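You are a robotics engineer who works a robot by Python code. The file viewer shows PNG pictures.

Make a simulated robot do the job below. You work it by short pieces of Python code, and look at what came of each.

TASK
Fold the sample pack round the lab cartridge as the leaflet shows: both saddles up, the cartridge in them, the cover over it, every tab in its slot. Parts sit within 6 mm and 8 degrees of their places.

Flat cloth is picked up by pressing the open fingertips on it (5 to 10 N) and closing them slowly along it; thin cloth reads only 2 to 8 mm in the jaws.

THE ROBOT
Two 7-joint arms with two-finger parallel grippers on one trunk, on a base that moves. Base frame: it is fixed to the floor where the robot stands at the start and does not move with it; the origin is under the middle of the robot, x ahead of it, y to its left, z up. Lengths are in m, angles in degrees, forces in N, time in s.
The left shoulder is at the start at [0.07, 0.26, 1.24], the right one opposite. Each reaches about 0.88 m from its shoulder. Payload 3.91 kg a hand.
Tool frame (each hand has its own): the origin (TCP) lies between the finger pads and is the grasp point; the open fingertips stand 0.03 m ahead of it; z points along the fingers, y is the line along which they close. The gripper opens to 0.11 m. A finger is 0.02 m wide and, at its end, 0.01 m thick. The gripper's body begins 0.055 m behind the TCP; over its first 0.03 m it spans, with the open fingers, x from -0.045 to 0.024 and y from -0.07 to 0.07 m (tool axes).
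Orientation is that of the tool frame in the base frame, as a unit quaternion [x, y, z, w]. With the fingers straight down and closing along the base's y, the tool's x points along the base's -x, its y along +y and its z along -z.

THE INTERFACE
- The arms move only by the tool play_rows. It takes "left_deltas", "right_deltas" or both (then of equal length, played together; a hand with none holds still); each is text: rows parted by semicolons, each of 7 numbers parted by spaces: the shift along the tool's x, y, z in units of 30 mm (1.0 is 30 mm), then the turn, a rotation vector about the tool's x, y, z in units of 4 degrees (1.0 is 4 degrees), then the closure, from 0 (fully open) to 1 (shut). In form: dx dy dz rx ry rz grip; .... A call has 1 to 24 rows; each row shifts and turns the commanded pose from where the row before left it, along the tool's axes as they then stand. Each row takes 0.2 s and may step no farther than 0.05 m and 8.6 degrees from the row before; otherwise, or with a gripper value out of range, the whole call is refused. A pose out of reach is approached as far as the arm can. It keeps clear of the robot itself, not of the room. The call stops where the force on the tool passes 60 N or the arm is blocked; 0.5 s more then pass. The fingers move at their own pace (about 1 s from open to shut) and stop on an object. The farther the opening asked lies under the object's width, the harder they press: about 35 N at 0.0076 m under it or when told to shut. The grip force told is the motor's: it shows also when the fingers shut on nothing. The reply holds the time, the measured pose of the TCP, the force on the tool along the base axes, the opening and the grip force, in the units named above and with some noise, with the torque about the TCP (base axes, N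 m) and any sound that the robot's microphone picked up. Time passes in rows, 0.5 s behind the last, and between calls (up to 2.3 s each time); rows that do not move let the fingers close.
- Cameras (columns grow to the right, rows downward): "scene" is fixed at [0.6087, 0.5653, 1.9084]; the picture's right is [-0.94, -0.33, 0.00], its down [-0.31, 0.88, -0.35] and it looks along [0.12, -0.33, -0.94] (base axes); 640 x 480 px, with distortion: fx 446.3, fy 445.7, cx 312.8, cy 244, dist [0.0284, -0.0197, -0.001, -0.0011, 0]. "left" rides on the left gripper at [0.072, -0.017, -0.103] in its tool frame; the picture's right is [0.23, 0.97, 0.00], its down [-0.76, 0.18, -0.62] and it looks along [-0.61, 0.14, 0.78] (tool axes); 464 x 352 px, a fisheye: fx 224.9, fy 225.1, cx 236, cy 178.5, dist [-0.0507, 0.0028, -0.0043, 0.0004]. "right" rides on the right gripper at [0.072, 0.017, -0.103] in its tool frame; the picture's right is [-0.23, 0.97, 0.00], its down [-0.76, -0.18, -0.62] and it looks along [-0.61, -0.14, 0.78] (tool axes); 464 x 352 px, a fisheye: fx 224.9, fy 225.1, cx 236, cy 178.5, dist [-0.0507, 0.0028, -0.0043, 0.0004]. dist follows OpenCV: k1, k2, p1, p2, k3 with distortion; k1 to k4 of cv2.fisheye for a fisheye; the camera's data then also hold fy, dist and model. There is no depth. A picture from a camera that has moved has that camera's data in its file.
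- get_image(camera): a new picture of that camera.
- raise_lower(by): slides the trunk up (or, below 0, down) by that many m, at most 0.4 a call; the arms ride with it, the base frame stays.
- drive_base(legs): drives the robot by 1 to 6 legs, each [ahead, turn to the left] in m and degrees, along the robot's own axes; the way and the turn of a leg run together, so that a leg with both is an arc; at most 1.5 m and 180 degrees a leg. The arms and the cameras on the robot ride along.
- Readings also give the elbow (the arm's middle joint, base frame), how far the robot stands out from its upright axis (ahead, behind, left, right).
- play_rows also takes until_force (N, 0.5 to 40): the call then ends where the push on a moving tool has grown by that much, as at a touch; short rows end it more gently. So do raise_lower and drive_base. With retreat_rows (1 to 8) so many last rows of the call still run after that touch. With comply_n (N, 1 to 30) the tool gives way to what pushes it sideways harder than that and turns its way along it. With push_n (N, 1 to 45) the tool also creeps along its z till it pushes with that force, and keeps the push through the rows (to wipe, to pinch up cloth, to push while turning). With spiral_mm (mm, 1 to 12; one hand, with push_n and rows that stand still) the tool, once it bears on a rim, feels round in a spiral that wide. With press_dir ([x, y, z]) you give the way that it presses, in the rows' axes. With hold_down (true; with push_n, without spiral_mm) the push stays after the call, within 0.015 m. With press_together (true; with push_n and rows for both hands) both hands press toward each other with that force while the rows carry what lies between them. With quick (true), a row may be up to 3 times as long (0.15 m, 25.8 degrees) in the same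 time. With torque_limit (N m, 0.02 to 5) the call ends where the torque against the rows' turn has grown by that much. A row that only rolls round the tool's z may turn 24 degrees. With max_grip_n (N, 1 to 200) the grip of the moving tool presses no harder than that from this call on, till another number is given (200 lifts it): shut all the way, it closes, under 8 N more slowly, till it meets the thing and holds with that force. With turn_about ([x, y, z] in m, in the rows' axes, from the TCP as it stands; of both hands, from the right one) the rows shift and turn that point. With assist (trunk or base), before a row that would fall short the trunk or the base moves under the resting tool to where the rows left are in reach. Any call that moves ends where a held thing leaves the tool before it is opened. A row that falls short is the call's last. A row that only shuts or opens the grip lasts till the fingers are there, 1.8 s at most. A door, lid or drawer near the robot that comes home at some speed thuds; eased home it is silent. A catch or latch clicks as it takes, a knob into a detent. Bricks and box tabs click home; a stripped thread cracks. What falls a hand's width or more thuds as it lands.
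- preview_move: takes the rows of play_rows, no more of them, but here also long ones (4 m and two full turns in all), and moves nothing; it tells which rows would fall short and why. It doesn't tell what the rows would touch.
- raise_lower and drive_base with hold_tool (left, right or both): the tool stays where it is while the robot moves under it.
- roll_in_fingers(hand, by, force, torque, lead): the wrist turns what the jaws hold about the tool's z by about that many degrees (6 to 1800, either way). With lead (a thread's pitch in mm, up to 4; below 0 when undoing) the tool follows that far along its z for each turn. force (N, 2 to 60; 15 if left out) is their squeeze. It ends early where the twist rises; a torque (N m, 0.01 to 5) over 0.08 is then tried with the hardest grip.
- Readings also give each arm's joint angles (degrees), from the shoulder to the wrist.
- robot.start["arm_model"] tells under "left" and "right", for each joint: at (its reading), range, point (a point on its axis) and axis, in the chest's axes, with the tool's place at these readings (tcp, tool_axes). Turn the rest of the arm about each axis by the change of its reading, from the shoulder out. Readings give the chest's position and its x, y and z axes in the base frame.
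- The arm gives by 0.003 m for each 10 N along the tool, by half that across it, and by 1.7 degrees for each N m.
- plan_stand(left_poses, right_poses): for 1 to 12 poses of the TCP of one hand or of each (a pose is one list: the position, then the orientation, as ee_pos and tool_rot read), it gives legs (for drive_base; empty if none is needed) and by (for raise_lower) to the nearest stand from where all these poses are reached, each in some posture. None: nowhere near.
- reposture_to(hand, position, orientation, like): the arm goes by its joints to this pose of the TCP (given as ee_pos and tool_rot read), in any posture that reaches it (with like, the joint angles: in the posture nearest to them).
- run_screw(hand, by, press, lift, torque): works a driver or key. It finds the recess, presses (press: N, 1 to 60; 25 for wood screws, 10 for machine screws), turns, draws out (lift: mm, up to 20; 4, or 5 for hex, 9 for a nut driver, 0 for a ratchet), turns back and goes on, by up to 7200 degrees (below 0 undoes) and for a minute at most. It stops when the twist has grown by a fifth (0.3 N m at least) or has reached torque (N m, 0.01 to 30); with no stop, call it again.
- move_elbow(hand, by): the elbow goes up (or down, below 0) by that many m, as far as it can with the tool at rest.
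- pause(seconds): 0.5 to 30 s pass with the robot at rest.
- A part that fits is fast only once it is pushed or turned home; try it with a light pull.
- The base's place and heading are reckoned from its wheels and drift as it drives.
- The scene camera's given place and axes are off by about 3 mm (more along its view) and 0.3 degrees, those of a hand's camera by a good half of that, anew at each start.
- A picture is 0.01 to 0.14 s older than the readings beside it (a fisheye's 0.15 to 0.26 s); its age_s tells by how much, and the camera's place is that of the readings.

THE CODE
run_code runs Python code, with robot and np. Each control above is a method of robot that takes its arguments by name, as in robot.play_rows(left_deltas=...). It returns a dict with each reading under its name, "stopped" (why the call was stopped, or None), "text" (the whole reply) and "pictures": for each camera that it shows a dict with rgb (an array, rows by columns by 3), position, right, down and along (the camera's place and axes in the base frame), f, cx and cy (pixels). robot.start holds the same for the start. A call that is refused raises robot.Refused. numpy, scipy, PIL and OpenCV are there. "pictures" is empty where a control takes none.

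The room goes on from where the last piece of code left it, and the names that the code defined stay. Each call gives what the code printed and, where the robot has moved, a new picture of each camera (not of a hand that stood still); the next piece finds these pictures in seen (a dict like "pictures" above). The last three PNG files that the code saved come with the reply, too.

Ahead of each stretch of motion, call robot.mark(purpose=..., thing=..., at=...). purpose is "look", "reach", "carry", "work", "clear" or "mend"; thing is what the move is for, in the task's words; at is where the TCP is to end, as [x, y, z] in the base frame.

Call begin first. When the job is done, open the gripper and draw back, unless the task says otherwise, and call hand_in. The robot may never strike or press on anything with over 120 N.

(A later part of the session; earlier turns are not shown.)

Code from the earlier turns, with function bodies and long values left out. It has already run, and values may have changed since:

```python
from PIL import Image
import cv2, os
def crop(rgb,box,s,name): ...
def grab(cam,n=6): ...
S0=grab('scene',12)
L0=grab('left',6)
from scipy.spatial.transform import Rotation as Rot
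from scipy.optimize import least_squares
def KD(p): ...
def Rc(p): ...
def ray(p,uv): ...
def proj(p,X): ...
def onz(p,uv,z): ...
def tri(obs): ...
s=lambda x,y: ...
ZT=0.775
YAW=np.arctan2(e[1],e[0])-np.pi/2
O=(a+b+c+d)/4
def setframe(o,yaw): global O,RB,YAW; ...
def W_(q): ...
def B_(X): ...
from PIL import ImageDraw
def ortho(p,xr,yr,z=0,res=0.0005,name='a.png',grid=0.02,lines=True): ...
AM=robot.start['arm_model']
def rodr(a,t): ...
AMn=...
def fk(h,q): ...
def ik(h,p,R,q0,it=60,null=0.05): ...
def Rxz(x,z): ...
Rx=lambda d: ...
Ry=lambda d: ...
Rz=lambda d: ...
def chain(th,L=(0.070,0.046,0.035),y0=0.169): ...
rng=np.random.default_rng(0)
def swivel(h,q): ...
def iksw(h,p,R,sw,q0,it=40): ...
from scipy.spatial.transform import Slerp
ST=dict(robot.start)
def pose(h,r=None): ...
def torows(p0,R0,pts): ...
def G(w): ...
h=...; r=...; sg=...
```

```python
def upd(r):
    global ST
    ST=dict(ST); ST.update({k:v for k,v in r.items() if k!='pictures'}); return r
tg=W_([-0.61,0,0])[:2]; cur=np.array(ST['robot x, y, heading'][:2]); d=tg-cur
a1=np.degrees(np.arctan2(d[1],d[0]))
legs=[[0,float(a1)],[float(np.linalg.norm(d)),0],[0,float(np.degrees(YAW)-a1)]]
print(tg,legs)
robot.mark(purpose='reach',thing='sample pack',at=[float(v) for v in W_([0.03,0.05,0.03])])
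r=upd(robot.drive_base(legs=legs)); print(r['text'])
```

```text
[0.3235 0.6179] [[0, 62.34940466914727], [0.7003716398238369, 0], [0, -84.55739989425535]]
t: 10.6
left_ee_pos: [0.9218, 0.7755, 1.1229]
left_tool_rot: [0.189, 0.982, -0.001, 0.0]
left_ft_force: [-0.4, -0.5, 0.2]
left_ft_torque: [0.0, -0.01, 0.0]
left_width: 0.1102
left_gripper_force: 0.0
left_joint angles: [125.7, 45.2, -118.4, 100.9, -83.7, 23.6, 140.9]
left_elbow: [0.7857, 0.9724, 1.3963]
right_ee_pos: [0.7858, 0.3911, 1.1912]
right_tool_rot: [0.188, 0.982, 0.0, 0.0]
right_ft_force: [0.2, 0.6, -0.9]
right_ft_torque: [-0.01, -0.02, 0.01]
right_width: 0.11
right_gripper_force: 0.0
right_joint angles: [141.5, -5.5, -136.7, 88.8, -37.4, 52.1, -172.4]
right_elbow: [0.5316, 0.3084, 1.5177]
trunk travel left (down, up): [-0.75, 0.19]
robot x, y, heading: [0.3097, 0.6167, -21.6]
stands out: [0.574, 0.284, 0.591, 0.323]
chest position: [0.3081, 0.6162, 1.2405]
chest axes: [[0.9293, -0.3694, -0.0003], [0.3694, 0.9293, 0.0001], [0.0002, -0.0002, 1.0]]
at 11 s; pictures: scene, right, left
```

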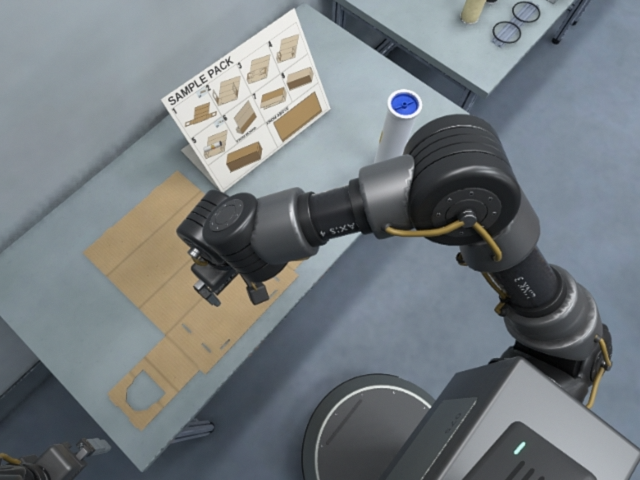

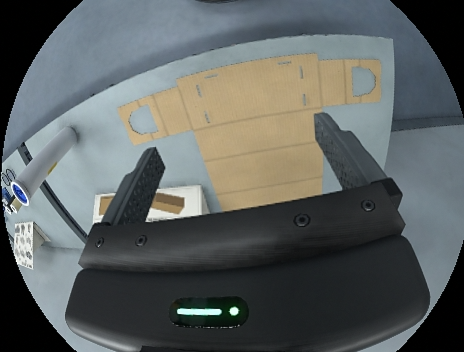

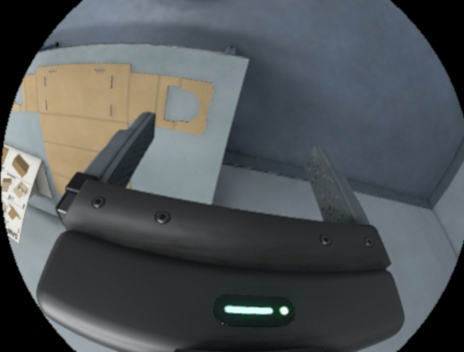

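```python
O_s,YAW_s=O.copy(),YAW
R1=grab('right',5);L1=grab('left',5)
def brown(p):
    f=p['f32'] if 'f32' in p else p['rgb'].astype(np.float32)
    return (f[...,0]-f[...,2])/(f.sum(-1)+30)
def samp(img,uv): return cv2.remap(img,uv[...,0].astype(np.float32).reshape(1,-1),uv[...,1].astype(np.float32).reshape(1,-1),cv2.INTER_LINEAR).reshape(uv.shape[:-1])
# edges of the flat blank: (x0,y0,x1,y1)
def edgefit(p,edges,o,yaw,w=0.012):
    out=[];B=brown(p);Rm=Rot.from_euler('z',yaw).as_matrix()
    for (x0,y0,x1,y1) in edges:
        a=np.array([x0,y0,0])/1000;b=np.array([x1,y1,0])/1000;t=(b-a)/np.linalg.norm(b-a);n=np.array([-t[1],t[0],0])
        for u in np.linspace(0.1,0.9,max(3,int(np.linalg.norm(b-a)/0.02))):
            c=a+(b-a)*u;ss=np.linspace(-w,w,49)
            Q=c+ss[:,None,None]*n+np.linspace(-.004,.004,5)[None,:,None]*t
            uv=proj(p,o+Q@Rm.T); v=samp(B,uv).mean(1); lum=samp(p['f32'].mean(-1),uv).mean(1)
            if lum.min()<105 or abs(v[0]-v[-1])<0.08: continue
            mid=(v[:4].mean()+v[-4:].mean())/2;k=np.where(np.diff(np.sign(v-mid))!=0)[0]
            if len(k)!=1: continue
            k=k[0];s0=ss[k]+(ss[1]-ss[0])*(mid-v[k])/(v[k+1]-v[k])
            out.append((proj(p,o+(c+s0*n)@Rm.T),c,n))
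    return out
ED=[(-72.5,-165,-72.5,165),(80,169,400,169),(80,-169,400,-169)]
for sg in(1,-1): ED+=[(-53,sg*175,-53,sg*350),(70.5,sg*175,70.5,sg*350),(-30,sg*261,48,sg*261),(-50,sg*355,68,sg*355)]
ortho(R1,(-0.15,0.25),(-0.42,0.42),res=0.0006,grid=0.05,name='a.png');ortho(L1,(-0.15,0.25),(-0.42,0.42),res=0.0006,grid=0.05,name='b.png');
```

```text
at 11 s; pictures: a.png, b.png
```

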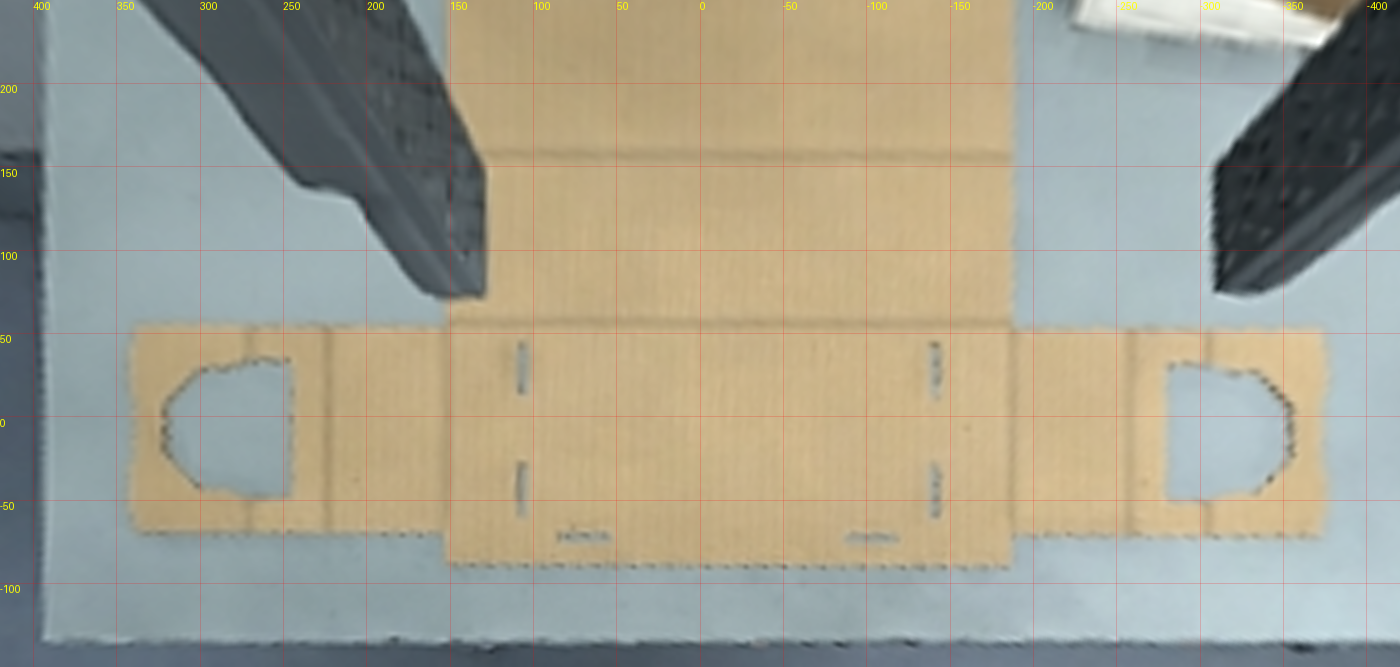

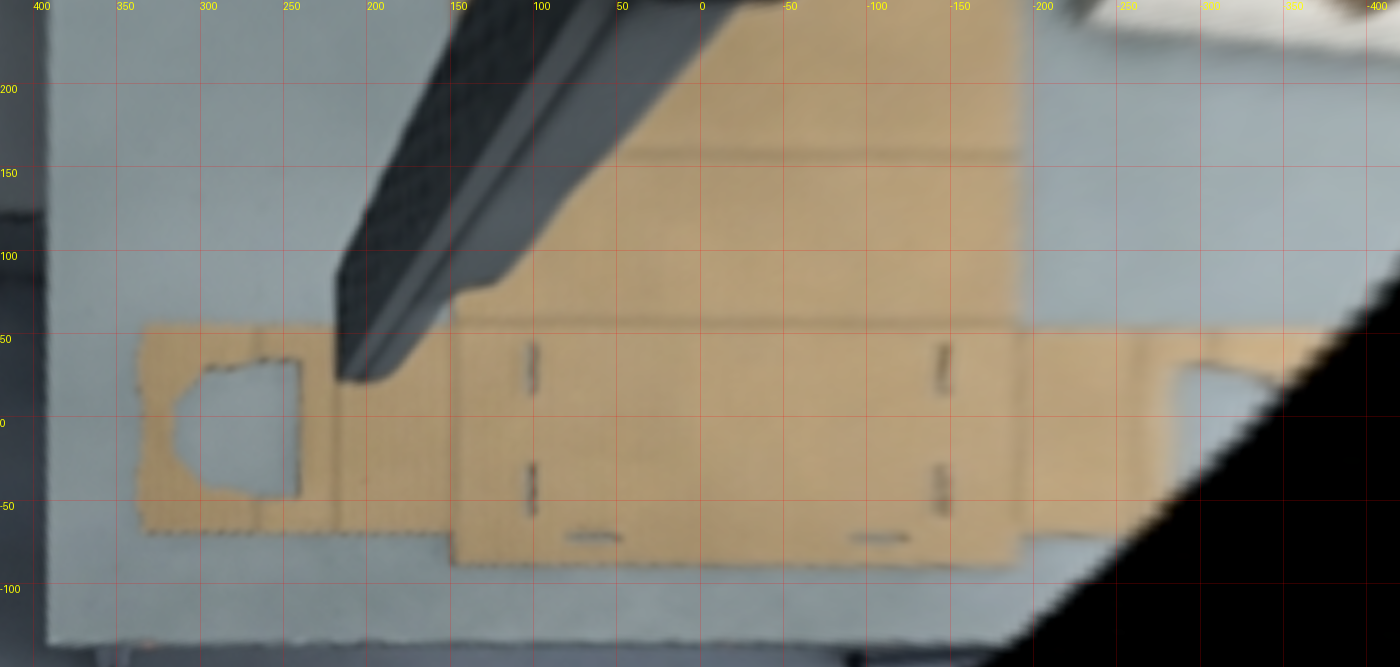

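```python
setframe(W_([-0.0178,-0.018,0.004]),YAW-np.radians(0.17))
print(O,np.degrees(YAW))
def chestT():
    return np.array(ST['chest position']),np.array(ST['chest axes']).T
def toB(h,r=None):
    p,R=pose(h,r); return B_(p),RB.T@R
def ikB(h,p,R,sw,q0):
    c,Rc_=chestT(); return iksw(h,Rc_.T@(W_(p)-c),Rc_.T@RB@R,sw,q0)
def fkB(h,q):
    c,Rc_=chestT(); p,R,P,A=fk(h,q); return B_(c+Rc_@p),RB.T@Rc_@R,B_(c+P@Rc_.T)
print('robot in B',B_(chestT()[0]))
RP=Rxz([0,1,0],[1,0,0])
for t in (0,45,90):
    y,z=chain([t,t,t]); R=Rx(-3*t)@RP
    for sw in (0,20,40):
        q,e=ikB('right',[-0.154,-y,z],R,sw,[-5,17,-17,85,19,10,109]); print(t,sw,q.round(),round(e,4))
q1,e=ikB('right',[-0.22,-0.32,0.08],RP,25,[-5,17,-17,85,19,10,109]); print(q1,e)
q0=np.array(ST['right_joint angles'])
for u in np.linspace(0,1,9):
    p,R,P=fkB('right',q0+(q1-q0)*u); print(p.round(2),P[3].round(2))
RH=Ry(-30)@Rxz([-1,0,0],[0,0,-1]); print(RH[:,2])
for x in (0.035,-0.057):
  for sw in (30,60,90,120):
    print(x,sw,ikB('left',np.array([x,0.05,0])-0.03*RH[:,2],RH,sw,ST['left_joint angles']))
```

```text
[0.865  0.3774 0.779 ] -22.377995225108087
robot in B [-0.6059  0.0088  0.4615]
0 0 [-17.  -7.  27.  96. -27.  11.  86.] 0.0001
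0 20 [-21.   6.   6.  97.  -2.  13.  97.] 0.0
0 40 [-20.  20. -16.  97.  23.  12. 109.] 0.0001
45 0 [-20.   6. -21. 121.  23.  -9. -51.] 0.0001
45 20 [-12.  20. -42. 121.  46. -11. -47.] 0.0001
45 40 [  2.  29. -65. 120.  69. -14. -43.] 0.0001
90 0 [ -11.    8.  -43.  100.   45.    4. -178.] 0.0
90 20 [   0.   16.  -65.   97.   66.   -3. -170.] 0.0001
90 40 [  13.   19.  -88.   94.   85.  -13. -165.] 0.0001
[-33.2828   3.3973  12.0201 118.9957  -7.5164   4.453   98.8384] 7.201707229823191e-05
[-0.08 -0.02  0.41] [-0.28 -0.19  0.74]
[-0.19  0.1   0.31] [-0.2  -0.19  0.63]
[-0.3   0.18  0.31] [-0.16 -0.19  0.51]
[-0.34  0.22  0.38] [-0.17 -0.2   0.37]
[-0.3   0.21  0.45] [-0.22 -0.21  0.25]
[-0.19  0.14  0.45] [-0.31 -0.23  0.15]
[-0.11  0.01  0.35] [-0.44 -0.24  0.09]
[-0.11 -0.15  0.2 ] [-0.58 -0.26  0.08]
[-0.22 -0.32  0.08] [-0.71 -0.28  0.13]
[ 0.5    0.    -0.866]
0.035 30 (array([ 35.4646,   0.7483, -41.5133,  75.2934, -21.5607, -77.8244,  61.884 ]), np.float64(0.00016836410987641155))
0.035 60 (array([ 50.0343,   5.145 , -59.0988,  69.2186, -54.8156, -65.3908, 108.8101]), np.float64(4.114557263467874e-05))
0.035 90 (array([ 64.4456,   5.6071, -85.6416,  68.0794, -58.716 , -48.1234, 135.1533]), np.float64(0.0001036355444939946))
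0.035 120 (array([  78.5753,    0.7937, -114.7842,   70.081 ,  -51.6177,  -30.6822,  157.1689]), np.float64(0.00013914061196433275))
-0.057 30 (array([ 42.0251, -10.7501, -68.5539,  61.9866, -28.3384, 105.8059,  95.6379]), np.float64(0.00019165502905867197))
-0.057 60 (array([ 45.6271,   6.2748, -60.6701,  85.9052, -83.3579, -73.061 , 142.0124]), np.float64(9.618898024718639e-06))
-0.057 90 (array([ 62.5526,   7.6631, -89.0169,  87.8059, -75.3393, -56.075 , 160.9773]), np.float64(7.665219474299397e-05))
-0.057 120 (array([  79.5128,    1.5695, -117.5294,   90.6174,  -61.1205,  -40.7619,  177.7438]), np.float64(4.185109983474534e-05))
at 11 s; pictures: none, as the robot has not moved
```

```python
for dz in (0,0.05,0.10):
  for t in (0,60,90):
    y,z=chain([t,t,t]); R=Rx(-3*t)@RP
    print(dz,t,[ikB('right',[-0.154,-y,z-dz],R,sw,[-5,17,-17,85,19,10,109])[0][[3,4,5,6]].round().tolist() for sw in (0,20,40,60)])
def WB(pts): return [(W_(p),RB@R,g) for p,R,g in pts]
def prev(h,pts):
    p0,R0=pose(h); r=robot.preview_move(**{h+'_deltas':torows(p0,R0,WB(pts))}); return r['text']
p0,R0=toB('right')
p1=np.array([-0.22,-0.32,0.06])
Rd=Ry(-90)@R0
roll=[]
for t in np.linspace(0,90,7):
    y,z=chain([t,t,t]); roll.append((np.array([-0.154,-y,z]),Rx(-3*t)@RP,0))
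for tot in (90,450):
    pts=[(p0+(p1-p0)*u,Ry(-90*u)@R0@Rz(tot*u),0) for u in np.linspace(0,1,9)[1:]]
    print(tot,np.degrees(Rot.from_matrix(pts[-1][1].T@RP).magnitude()))
    try: print(prev('right',pts+(roll if tot==90 else roll[:6])))
    except Exception as e: print(e)
```

```text
0 0 [[96.0, -27.0, 11.0, 86.0], [97.0, -2.0, 13.0, 97.0], [97.0, 23.0, 12.0, 109.0], [95.0, 46.0, 7.0, 120.0]]
0 60 [[115.0, 39.0, -5.0, -97.0], [114.0, 61.0, -9.0, -92.0], [112.0, 82.0, -15.0, -88.0], [110.0, -77.0, 21.0, 94.0]]
0 90 [[100.0, 45.0, 4.0, -178.0], [97.0, 66.0, -3.0, -170.0], [94.0, 85.0, -13.0, -165.0], [90.0, -77.0, 25.0, 19.0]]
0.05 0 [[84.0, -29.0, 19.0, 81.0], [85.0, -2.0, 22.0, 97.0], [84.0, 25.0, 20.0, 112.0], [81.0, 50.0, 13.0, 126.0]]
0.05 60 [[105.0, 38.0, 2.0, -91.0], [103.0, 60.0, -3.0, -83.0], [100.0, 80.0, -11.0, -77.0], [97.0, -81.0, 21.0, 106.0]]
0.05 90 [[88.0, 46.0, 11.0, -171.0], [84.0, 67.0, 1.0, -161.0], [79.0, 85.0, -12.0, -153.0], [74.0, -80.0, 27.0, 32.0]]
0.1 0 [[68.0, -34.0, 28.0, 73.0], [71.0, -2.0, 32.0, 96.0], [69.0, 30.0, 29.0, 118.0], [62.0, 57.0, 18.0, 138.0]]
0.1 60 [[94.0, 39.0, 10.0, -84.0], [91.0, 61.0, 2.0, -74.0], [87.0, 80.0, -9.0, -67.0], [83.0, -83.0, 22.0, 118.0]]
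0.1 90 [[73.0, 50.0, 17.0, -162.0], [67.0, 71.0, 4.0, -148.0], [60.0, 86.0, -13.0, -138.0], [54.0, -83.0, 33.0, 48.0]]
90 0.7021743327057689
right hand would fall short: row 4, 5, 6, 7, 8, 9, 10, 11, 12, 13, 14, 15 (row 4: joint 3, 4 at its end (1 is at the shoulder); short by 0.018 m and 5.0 degrees; another posture of the arm reaches the last pose; with assist the robot looks for a place from which the rows are in reach)
450 0.7021743327057752
right hand would fall short: row 4, 5, 6, 7 (row 4: joint 3, 4 at its end (1 is at the shoulder); short by 0.018 m and 16.0 degrees; another posture of the arm reaches the last pose; with assist the robot looks for a place from which the rows are in reach)
at 11 s; pictures: scene
```

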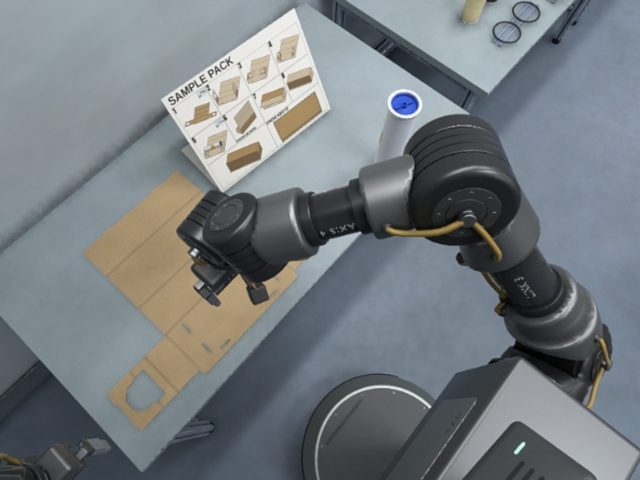

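```python
def mark(purpose,thing,pB): robot.mark(purpose=purpose,thing=thing,at=[round(float(v),4) for v in W_(pB)])
def show(r=None,hs=('left','right')):
    r=r or ST
    for h in hs:
        p,R=toB(h,r); print(h,'p',(p*1000).round(1),'x',R[:,0].round(3),'z',R[:,2].round(3),'w',r[h+'_width'],'gf',r[h+'_gripper_force'],'F',(np.array(r[h+'_ft_force'])@RB).round(1),'T',(np.array(r[h+'_ft_torque'])@RB).round(2),'q',r[h+'_joint angles'])
    print('t',r['t'],'stopped',r['stopped'],'chest z',r['chest position'][2],[l for l in r['text'].split('\n') if not any(l.startswith(k) for k in('t:','left_','right_','trunk travel','robot x','stands','chest'))])
p1=np.array([-0.215,-0.32,0.06])
q1,e=ikB('right',p1,RP,25,[-5,17,-17,85,19,10,109]); print(q1)
mark('reach','right saddle',p1)
try:
    r=upd(robot.reposture_to(hand='right',position=W_(p1).tolist(),orientation=Rot.from_matrix(RB@RP).as_quat().tolist(),like=q1.tolist())); show()
except robot.Refused as e: print(e)
```

```text
[-32.0436   4.0281  10.6494 114.7189  -6.2568   7.342   98.2362]
left p [-99.4 389.8 344. ] x [-1.    -0.012 -0.   ] z [ 0.    -0.002 -1.   ] w 0.1102 gf 0.1 F [-0.1 -0.5  0.3] T [ 0.   -0.01 -0.01] q [125.7, 45.2, -118.4, 101.0, -83.7, 23.6, 140.9]
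right p [-215.6 -318.4   61.6] x [0.001 1.    0.002] z [ 1.    -0.001 -0.004] w 0.11 gf 0.1 F [-0.6  1.3  0.5] T [-0.02  0.02  0.01] q [-32.2, 3.8, 10.9, 115.0, -6.5, 7.2, 98.3]
t 16.9 stopped None chest z 1.2407 []
at 17 s; pictures: scene, right
```

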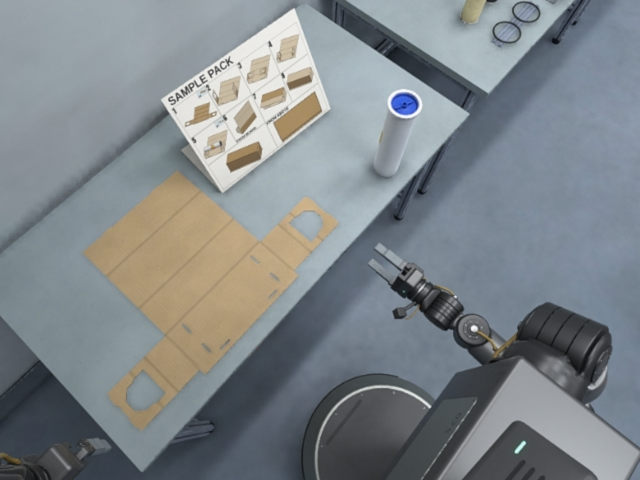

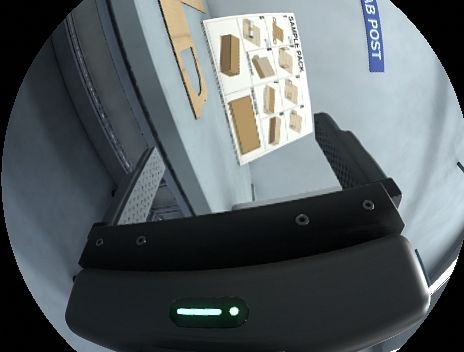

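```python
R2=grab('right',6)
im=Image.fromarray(R2['rgb']).rotate(90,expand=True); im=im.crop((0,100,260,400)).resize((1040,1200),Image.LANCZOS); im.save('a.png')
roll=[]
for t in np.linspace(0,90,19):
    y,z=chain([t,t,t]); roll.append((np.array([-0.154,-y,z]),Rx(-3*t)@RP,0))
print(prev('right',roll))
pH=np.array([0.035,0.05,0])-0.03*RH[:,2]
p0,R0=toB('left')
print(prev('left',[(pH+[0,0,0.03],RH,0),(pH,RH,0),(pH+[-0.092,0,0],RH,0)]))
```

```text
every row is in reach
every row is in reach
at 17 s; pictures: scene, a.png
```

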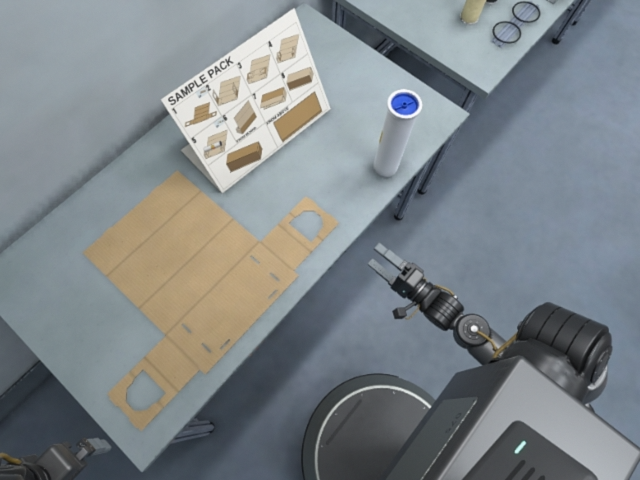

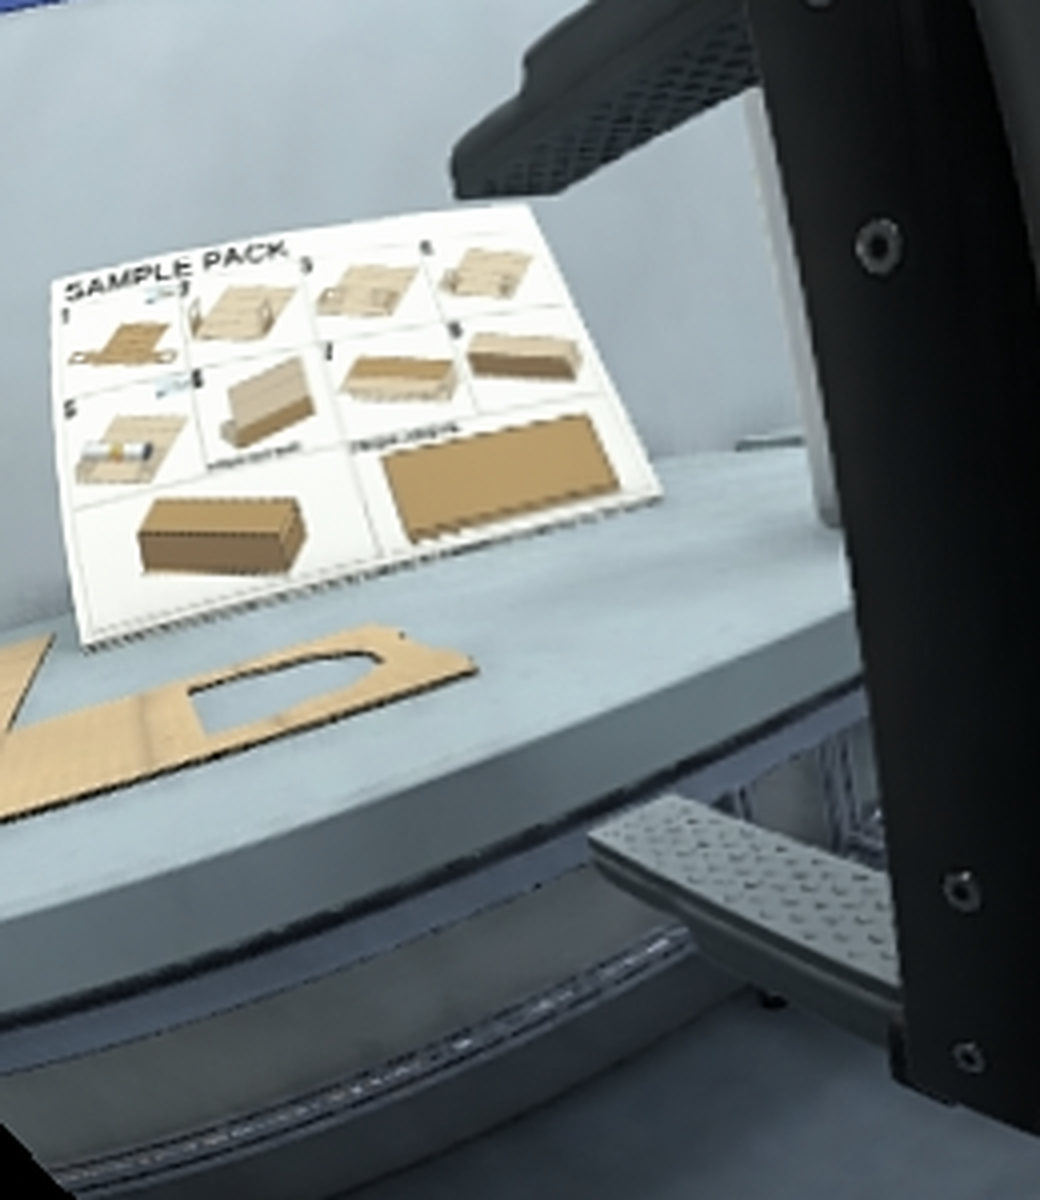

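```python
def seg(p0,R0,wps,vp=0.040,vr=7.8,ease=True,g0=None):
    """waypoints (p,R,g) -> evenly eased rows through a rounded polyline"""
    P=[np.array(p0,float)]+[np.array(w[0],float) for w in wps]; Rs=Rot.from_matrix([R0]+[w[1] for w in wps]); Gs=[wps[0][2] if g0 is None else g0]+[w[2] for w in wps]
    c=[0]
    for i in range(len(wps)):
        c.append(c[-1]+max(np.linalg.norm(P[i+1]-P[i])/vp,np.degrees((Rs[i].inv()*Rs[i+1]).magnitude())/vr,1e-3))
    T=c[-1]
    if ease and T>2:
        n=int(np.ceil(T+1.2)); v=np.ones(n); v[0]=v[-1]=0.4
    else:
        n=max(1,int(np.ceil(T))); v=np.ones(n)
    u=np.cumsum(v)/v.sum()*T; u[-1]=T; sl=Slerp(c,Rs); P=np.array(P)
    return [(np.array([np.interp(x,c,P[:,k]) for k in range(3)]),sl(min(x,T)).as_matrix(),float(np.interp(x,c,Gs))) for x in u]
def bez(p0,R0,ctrl,p1,R1,g,n=12):
    C=np.array([p0]+list(ctrl)+[p1],float); sl=Slerp([0,1],Rot.from_matrix([R0,R1])); out=[]
    for u in np.linspace(0,1,n+1)[1:]:
        D=C.copy()
        while len(D)>1: D=D[:-1]*(1-u)+D[1:]*u
        out.append((D[0],sl(min(1,u*1.1)).as_matrix(),g))
    return out
CMD={h:toB(h) for h in('left','right')}
GR={'left':0,'right':0}
def play(left=None,right=None,**kw):
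    hs={h:v for h,v in(('left',left),('right',right)) if v}
    n=max(len(v) for v in hs.values())
    for h in hs: hs[h]=list(hs[h])+[hs[h][-1]]*(n-len(hs[h]))
    nch=int(np.ceil(n/24)); sz=int(np.ceil(n/nch))
    for i in range(0,n,sz):
        a={h+'_deltas':torows(*CMD[h],v[i:i+sz]) for h,v in hs.items()}
        r=upd(robot.play_rows(**a,**kw))
        for h,v in hs.items():
            CMD[h]=v[i:i+sz][-1][:2]; GR[h]=v[i:i+sz][-1][2]
        if r['stopped']:
            for h in hs: CMD[h]=toB(h)
            break
    for h in hs: print(h,'cmd-meas mm',((CMD[h][0]-toB(h)[0])*1000).round(1),'deg',np.degrees(Rot.from_matrix(CMD[h][1]@toB(h)[1].T).as_rotvec()).round(2))
    return r
g=G(0.08)
pA=pH+[0,0,0.018]
mark('reach','sample pack',pH+[0,0,0.005])
r=play(left=seg(*CMD['left'],bez(*CMD['left'],[pA+[-0.02,0.03,0.14]],pA,RH,g))); show(hs=['left'])
r=play(left=[(pA+[0,0,-0.003*k],RH,g) for k in range(1,8)],until_force=4); show(hs=['left'])
```

```text
left cmd-meas mm [ 0.1 -1.6  1.3] deg [-0.24 -0.42 -0.26]
left p [19.9 51.6 42.7] x [-0.87  -0.002 -0.494] z [ 0.494  0.006 -0.87 ] w 0.08 gf 0.0 F [0.9 0.2 0.6] T [ 0.01 -0.02 -0.01] q [77.6, 2.7, -107.5, 71.9, -57.3, -33.9, 155.2]
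t 20.1 stopped None chest z 1.2387 ["left joints allow a turn about the tool's z of: [350.0, -180.0]"]
left cmd-meas mm [0. 0. 0.] deg [0. 0. 0.]
left p [18.5 50.9 34.2] x [-0.87  -0.001 -0.494] z [ 0.494  0.003 -0.87 ] w 0.08 gf 0.1 F [-0.5  0.1  0.6] T [-0.06 -0.02 -0.07] q [76.8, 2.6, -107.7, 71.0, -56.1, -34.1, 154.1]
t 21.5 stopped stopped in row 4 (left hand): the force on the tool changed by as much as was asked; the commanded pose now lies on the row's line, as far along as the tool got chest z 1.2386 ["left joints allow a turn about the tool's z of: [350.0, -180.0]", "stopped in row 4 (left hand): the force on the tool changed by as much as was asked; the commanded pose now lies on the row's line, as far along as the tool got"]
at 22 s; pictures: scene, left
```

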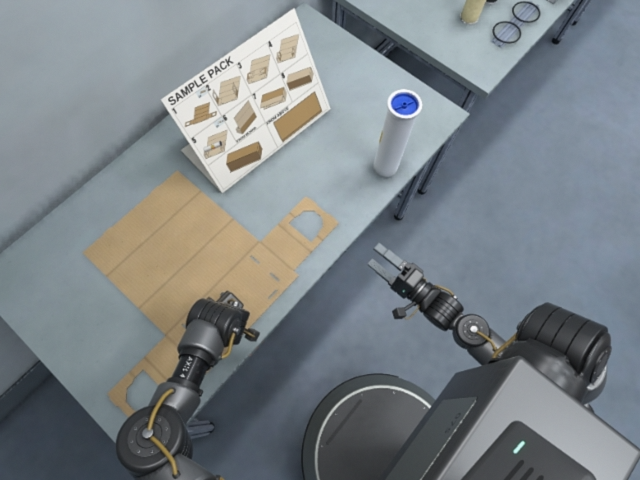

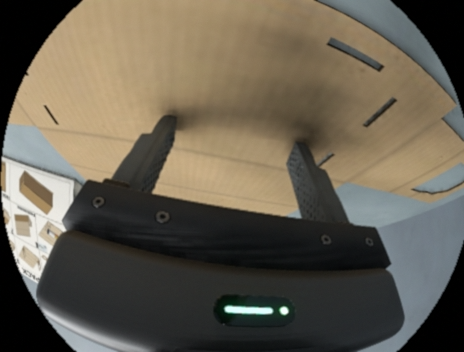

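```python
p,R=CMD['left']
mark('work','sample pack',p+[-0.090,0,-0.002])
dn=(R.T@np.array([0,0,-1.])).tolist()
ds=[0,0,0,0,0.004,0.012,0.024,0.038,0.052,0.066,0.078,0.086,0.090,0.090]
r=play(left=[(p+[-d,0,0],R,g) for d in ds],push_n=7,press_dir=dn,hold_down=True); show(hs=['left'])
```

```text
left cmd-meas mm [-2.9  1.2 -0.4] deg [ 0.18  0.52 -0.16]
left p [-68.6  49.7  34.6] x [-0.865 -0.005 -0.502] z [ 0.502  0.002 -0.865] w 0.08 gf 0.1 F [2.4 0.5 7.2] T [-0.08 -0.12  0.05] q [73.6, 5.0, -104.8, 90.1, -69.8, -46.4, 172.4]
t 24.6 stopped None chest z 1.2387 ["left joints allow a turn about the tool's z of: [360.0, -20.0]"]
at 25 s; pictures: scene, left
```

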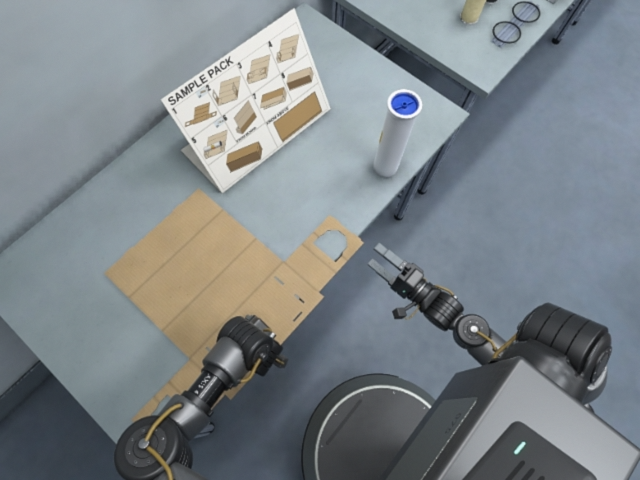

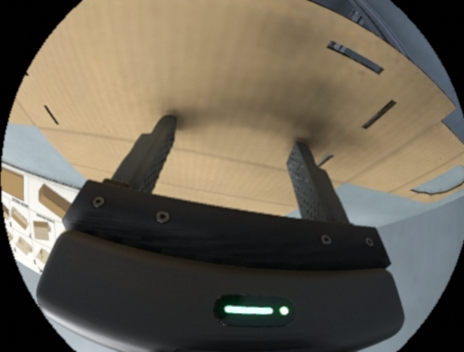

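```python
def fitpose(ps,edges,o,yaw,freez=True,sc=None,w=0.008):
    obs=[]
    for p in ps: obs+=[(p,)+e for e in edgefit(p,edges,o,yaw,w)]
    def res(v):
        Rm=Rot.from_euler('z',v[3]).as_matrix(); z=v[2] if freez else o[2]; k=v[4] if sc is None else sc
        return np.array([(((onz(p,uv,z)-v[:3])@Rm)-c*k)@n for p,uv,c,n in obs]+[1e-3*(v[2]-o[2]),1e-3*(v[4]-1)])
    s_=least_squares(res,np.r_[o,yaw,1.],loss='soft_l1',f_scale=0.001); print(len(obs),'rms mm',(np.std(s_.fun)*1000).round(2),s_.x[:3],np.degrees(s_.x[3]).round(2),s_.x[4].round(4)); return s_.x
v=fitpose([R1,L1],ED,O,YAW)
for p in (R1,L1): fitpose([p],ED,np.r_[O[:2],0.782],YAW,freez=False)
vs=fitpose([S0],ED,np.r_[O_s[:2],0.782],YAW_s,freez=False)
vr=fitpose([R1,L1],ED,np.r_[O[:2],0.782],YAW,freez=False)
def fixscene(p):
    p=dict(p); Q=Rot.from_euler('z',SFIX[2]).as_matrix()
    p['position']=Q@(np.array(p['position'])-SFIX[0])+SFIX[1]
    for k in('right','down','along'): p[k]=Q@np.array(p[k])
    return p
SFIX=(np.r_[vs[:2],0.782],np.r_[vr[:2],0.782],vr[3]-vs[3])
cw={h:(W_(CMD[h][0]),RB@CMD[h][1]) for h in CMD}
setframe(np.r_[vr[:2],0.782],vr[3])
CMD={h:(B_(cw[h][0]),RB.T@cw[h][1]) for h in CMD}
S1=fixscene(grab('scene',6)); R3=grab('right',6); L3=grab('left',4)
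v1=fitpose([S1],ED,W_([-0.087,0,0]),YAW,freez=False); print(B_(v1[:3]),np.degrees(v1[3]-YAW))
ortho(S1,(-0.2,0.1),(-0.42,0.42),res=0.0006,grid=0.02,name='a.png',lines=False)
ortho(R3,(-0.2,0.05),(-0.42,-0.05),res=0.0003,grid=0.02,name='b.png')
ortho(L3,(-0.2,0.05),(-0.15,0.25),res=0.0003,grid=0.02,name='c.png');
```

```text
153 rms mm 0.48 [0.8647 0.3783 0.78  ] -22.41 0.9966
89 rms mm 0.51 [0.8644 0.3785 0.782 ] -22.43 0.9943
63 rms mm 0.43 [0.8641 0.3783 0.782 ] -22.38 0.9966
96 rms mm 0.43 [0.8866 0.3883 0.782 ] -22.28 0.9963
152 rms mm 0.53 [0.8643 0.3784 0.782 ] -22.41 0.9951
56 rms mm 0.29 [0.7832 0.4115 0.782 ] -22.52 0.9953
[-0.0875 -0.0003  0.    ] -0.1086675633420038
at 25 s; pictures: a.png, b.png, c.png
```

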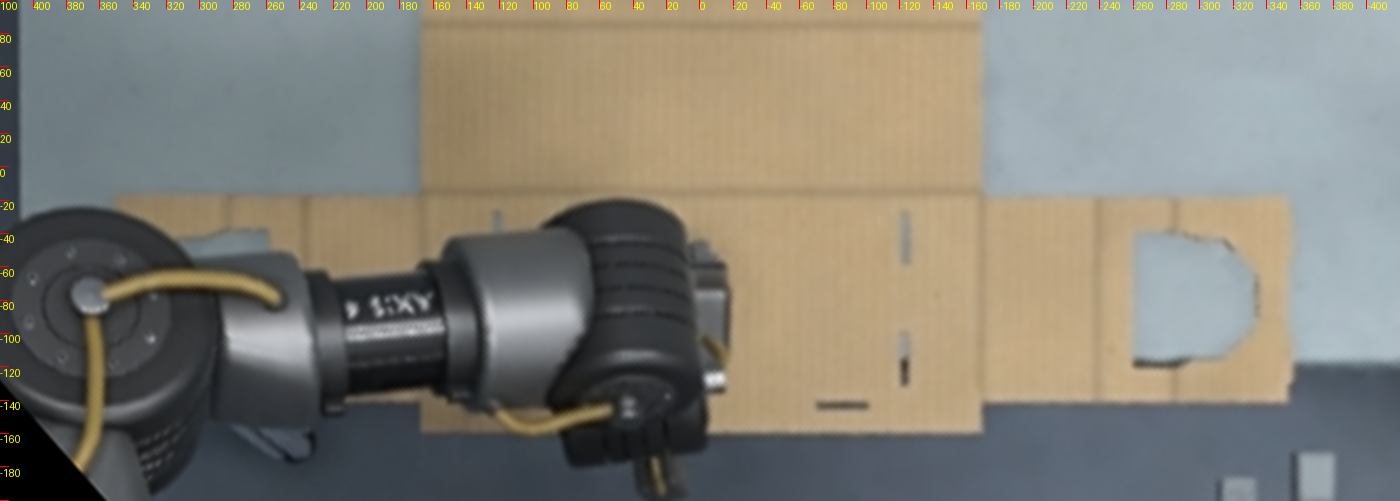

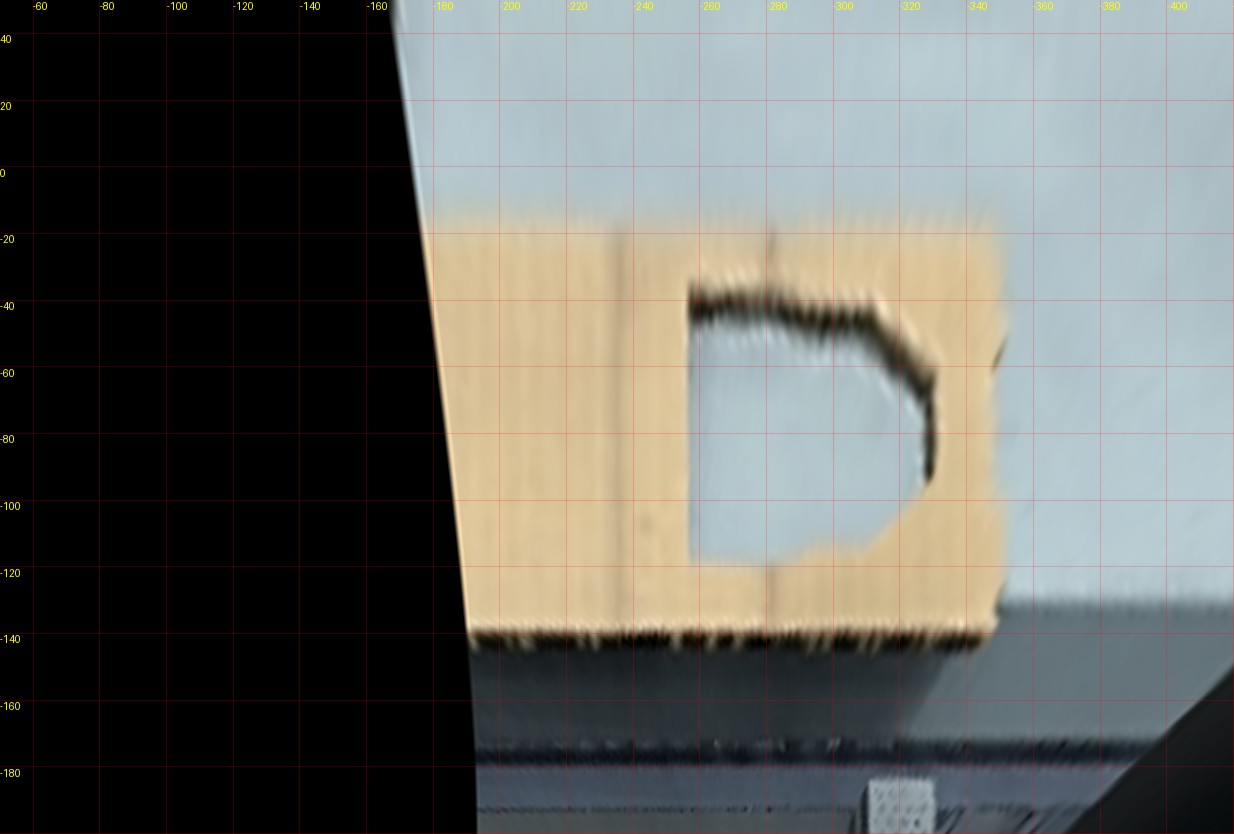

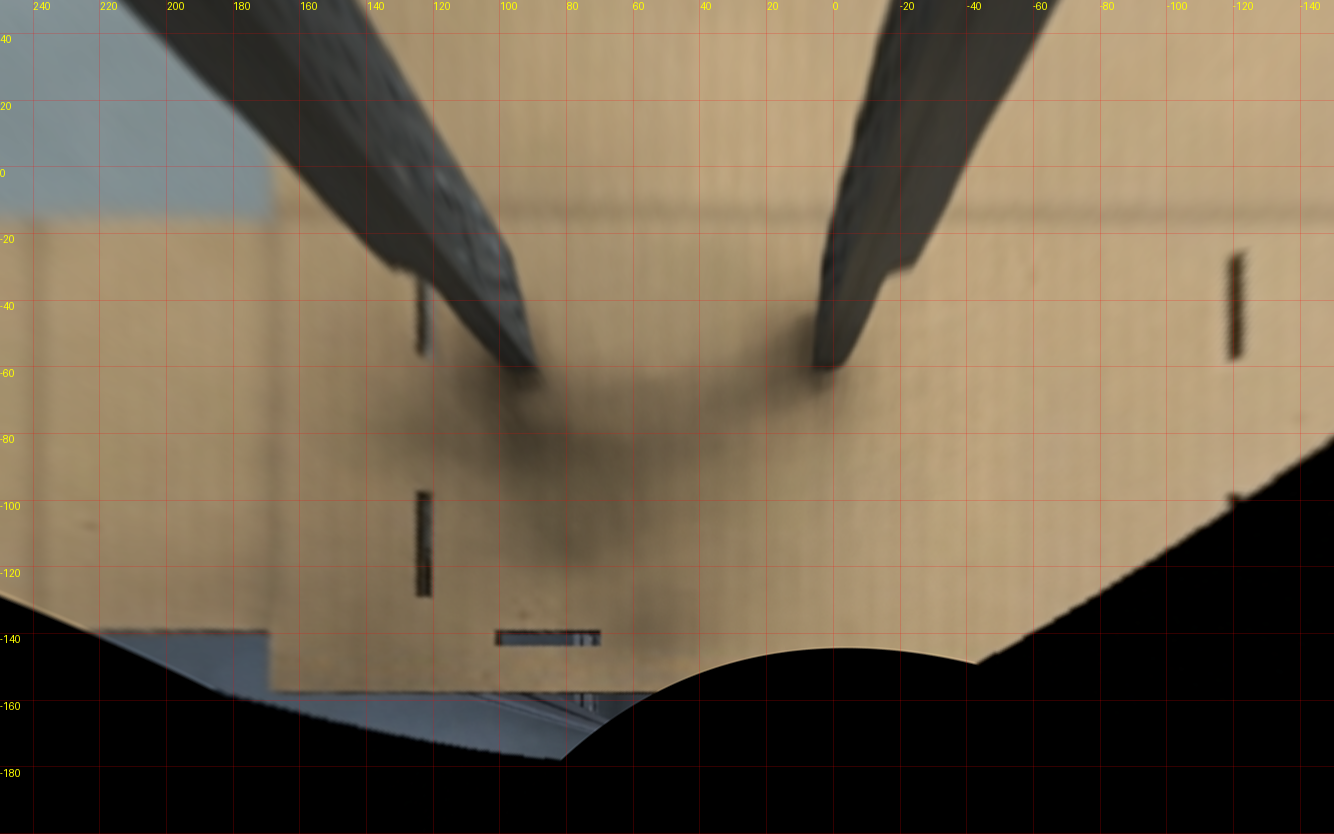

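```python
X0=-0.0875; Y0=0.0005; ZM=-0.002
Lh=(0.0697,0.0458); YR=0.168; S3=0.020
def sadpose(sg,th,y0=None,zm=None,x=-0.154):
    y,z=chain(th,L=Lh+(S3,),y0=YR)
    return np.array([x,(Y0 if y0 is None else y0)+sg*y,(ZM if zm is None else zm)+z]),Rx(sg*sum(th))@Rxz([0,-sg,0],[1,0,0])
pP,RPp=sadpose(-1,(0.8,0,0)); print(pP)
mark('reach','right saddle',pP)
g=G(0.028)
pts=seg(*CMD['right'],bez(*CMD['right'],[pP+[-0.05,0,0.0]],pP+[-0.02,0,0],RPp,g,n=6),vp=0.02)+[(pP+[-0.010,0,0],RPp,g),(pP+[-0.003,0,0],RPp,g),(pP,RPp,g)]
r=play(right=pts); show()
```

```text
[-0.154  -0.303  -0.0001]
right cmd-meas mm [-1.6  0.4  1. ] deg [-0.22 -0.    0.07]
left p [-67.9  49.1  31.6] x [-0.866 -0.005 -0.5  ] z [ 0.5    0.004 -0.866] w 0.08 gf 0.1 F [ 2.6 -0.3  6.5] T [-0.08 -0.11  0.07] q [73.6, 5.0, -104.8, 90.1, -69.9, -46.3, 172.4]
right p [-152.4 -303.4   -1.1] x [ 0.001  1.    -0.01 ] z [ 1.    -0.001 -0.   ] w 0.0277 gf 0.0 F [0.7 0.6 0.8] T [-0.02  0.02 -0.02] q [-21.0, 2.6, 7.8, 98.8, -5.7, 12.2, 93.3]
t 26.7 stopped None chest z 1.2387 ["right joints allow a turn about the tool's z of: [90.0, -290.0]"]
at 27 s; pictures: scene, right
```

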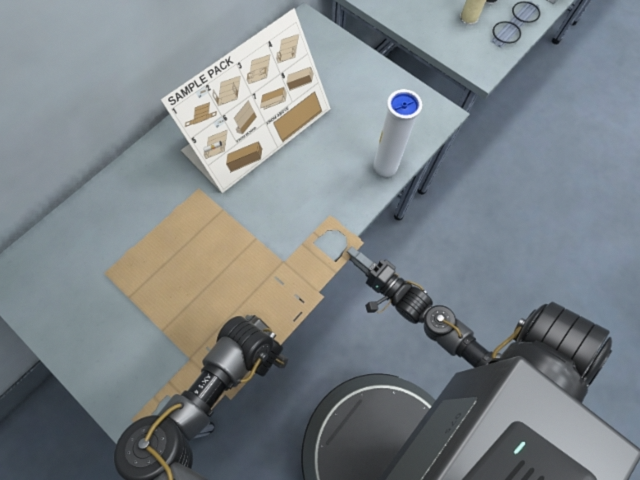

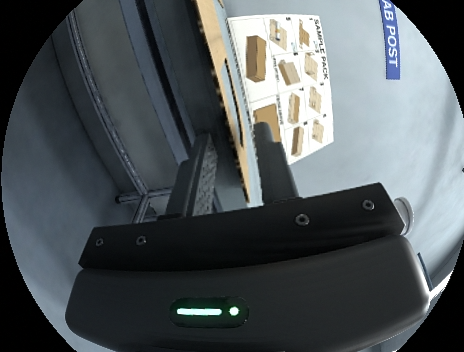

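```python
def view(p,box,s,name,lines=(),pts=(),rot=0):
    im=Image.fromarray(p['rgb']).crop(box); im=im.resize((int(im.width*s),int(im.height*s)),Image.BICUBIC); d=ImageDraw.Draw(im)
    T=lambda X:(proj(p,W_(X))+0.5-np.array(box[:2]))*s
    for L,col in lines:
        L=np.array(L,float)
        for a,b in zip(L[:-1],L[1:]): d.line([tuple(v) for v in T(a+(b-a)*np.linspace(0,1,12)[:,None])],fill=col)
    for X,col in pts:
        u,v=T(np.array(X,float)); d.ellipse([u-3,v-3,u+3,v+3],outline=col)
    if rot: im=im.rotate(rot,expand=True)
    im.save(name)
def fingers(h,pr=None):
    p,R=pr or toB(h); w=ST[h+'_width']/2
    return [([p+R@np.array(c) for c in([.01,s*w,-.02],[.01,s*w,.03],[-.01,s*w,.03],[-.01,s*w,-.02])],'lime') for s in(1,-1)]
rs=[robot.get_image(camera='right') for i in range(3)]
print(rs[0].keys()); print([x.get('right_ee_pos') for x in rs])
R4=grab('right',5); print(R4['position'],B_(R4['position']),toB('right')[0]+toB('right')[1]@[0.072,0.017,-0.103])
xe=X0-0.0527
view(R4,(150,60,330,220),6,'a.png',fingers('right')+[([[xe,-0.17,-0.001],[xe,-0.352,-0.001]],'red'),([[xe,-0.2835,-0.001],[xe+0.123,-0.2835,-0.001]],'red'),([[xe,-0.2377,-0.001],[xe+0.123,-0.2377,-0.001]],'red')],rot=90)
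```

```text
dict_keys(['stopped', 'text', 'taken', 'pictures'])
[None, None, None]
[0.5395 0.2612 0.7974] [-0.2555 -0.2322  0.0154] [-0.2553 -0.2311  0.0152]
at 27 s; pictures: a.png
```

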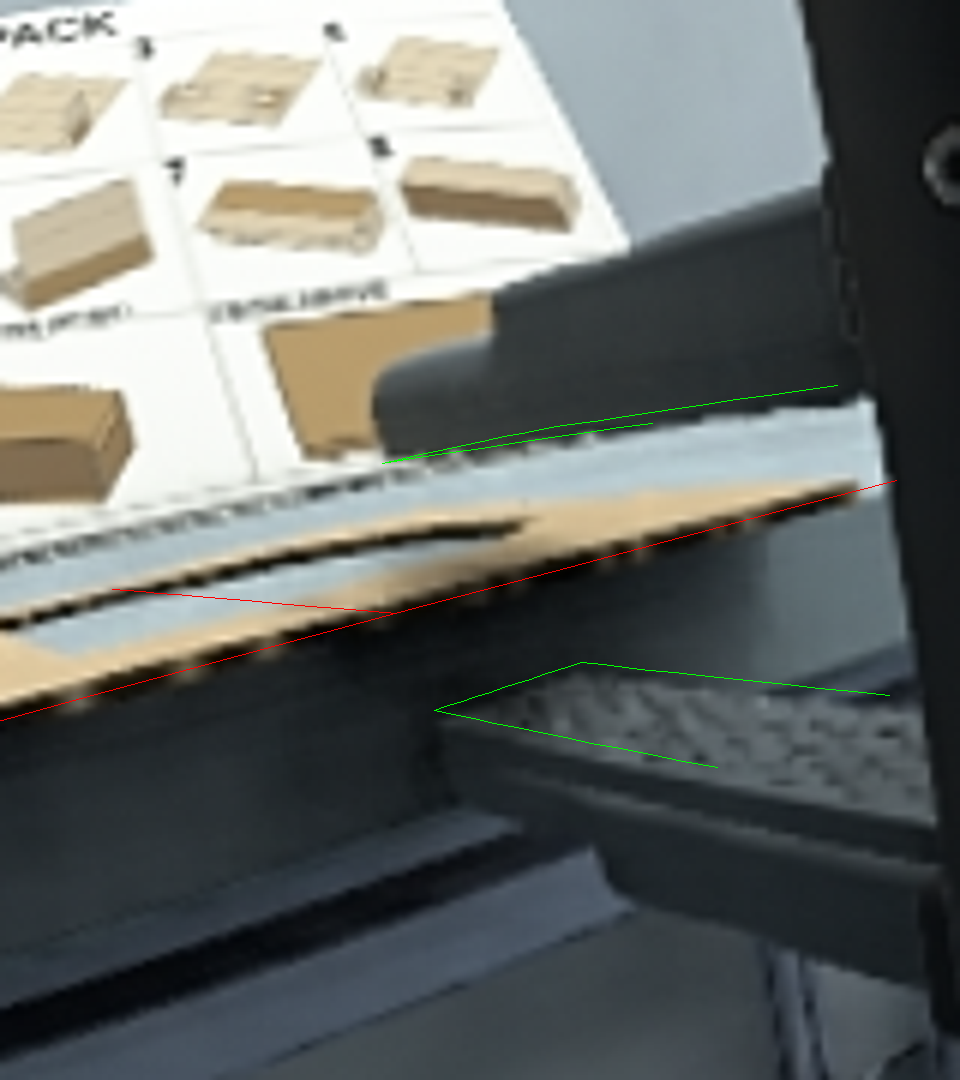

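```python
print(ST['robot x, y, heading'],ST['chest position'],ST['chest axes'])
S2=fixscene(grab('scene',8))
ortho(S2,(-0.22,-0.06),(-0.38,-0.10),z=0.0,res=0.0002,grid=0.01,name='a.png',lines=False)
p,R=toB('right'); print(p)
uv=proj(S2,W_(p)); box=(int(uv[0])-45,int(uv[1])-40,int(uv[0])+35,int(uv[1])+30)
w=ST['right_width']/2+0.012
view(S2,box,12,'b.png',[([p+R@np.array(c) for c in([.01,w+.004,-.02],[.01,w-.002,.03],[-.01,w-.002,.03],[-.01,w+.004,-.02])],'lime'),([[xe,-0.17,0],[xe,-0.352,0]],'red'),([[xe,-0.2835,0],[xe+0.123,-0.2835,0]],'red'),([[xe,-0.2377,0],[xe+0.123,-0.2377,0]],'red')])
```

```text
[0.3097, 0.6167, -21.6] [0.3081, 0.6166, 1.2387] [[0.9294, -0.3691, 0.0003], [0.3691, 0.9294, 0.0001], [-0.0003, 0.0, 1.0]]
[-0.1524 -0.3034 -0.0011]
at 27 s; pictures: a.png, b.png
```

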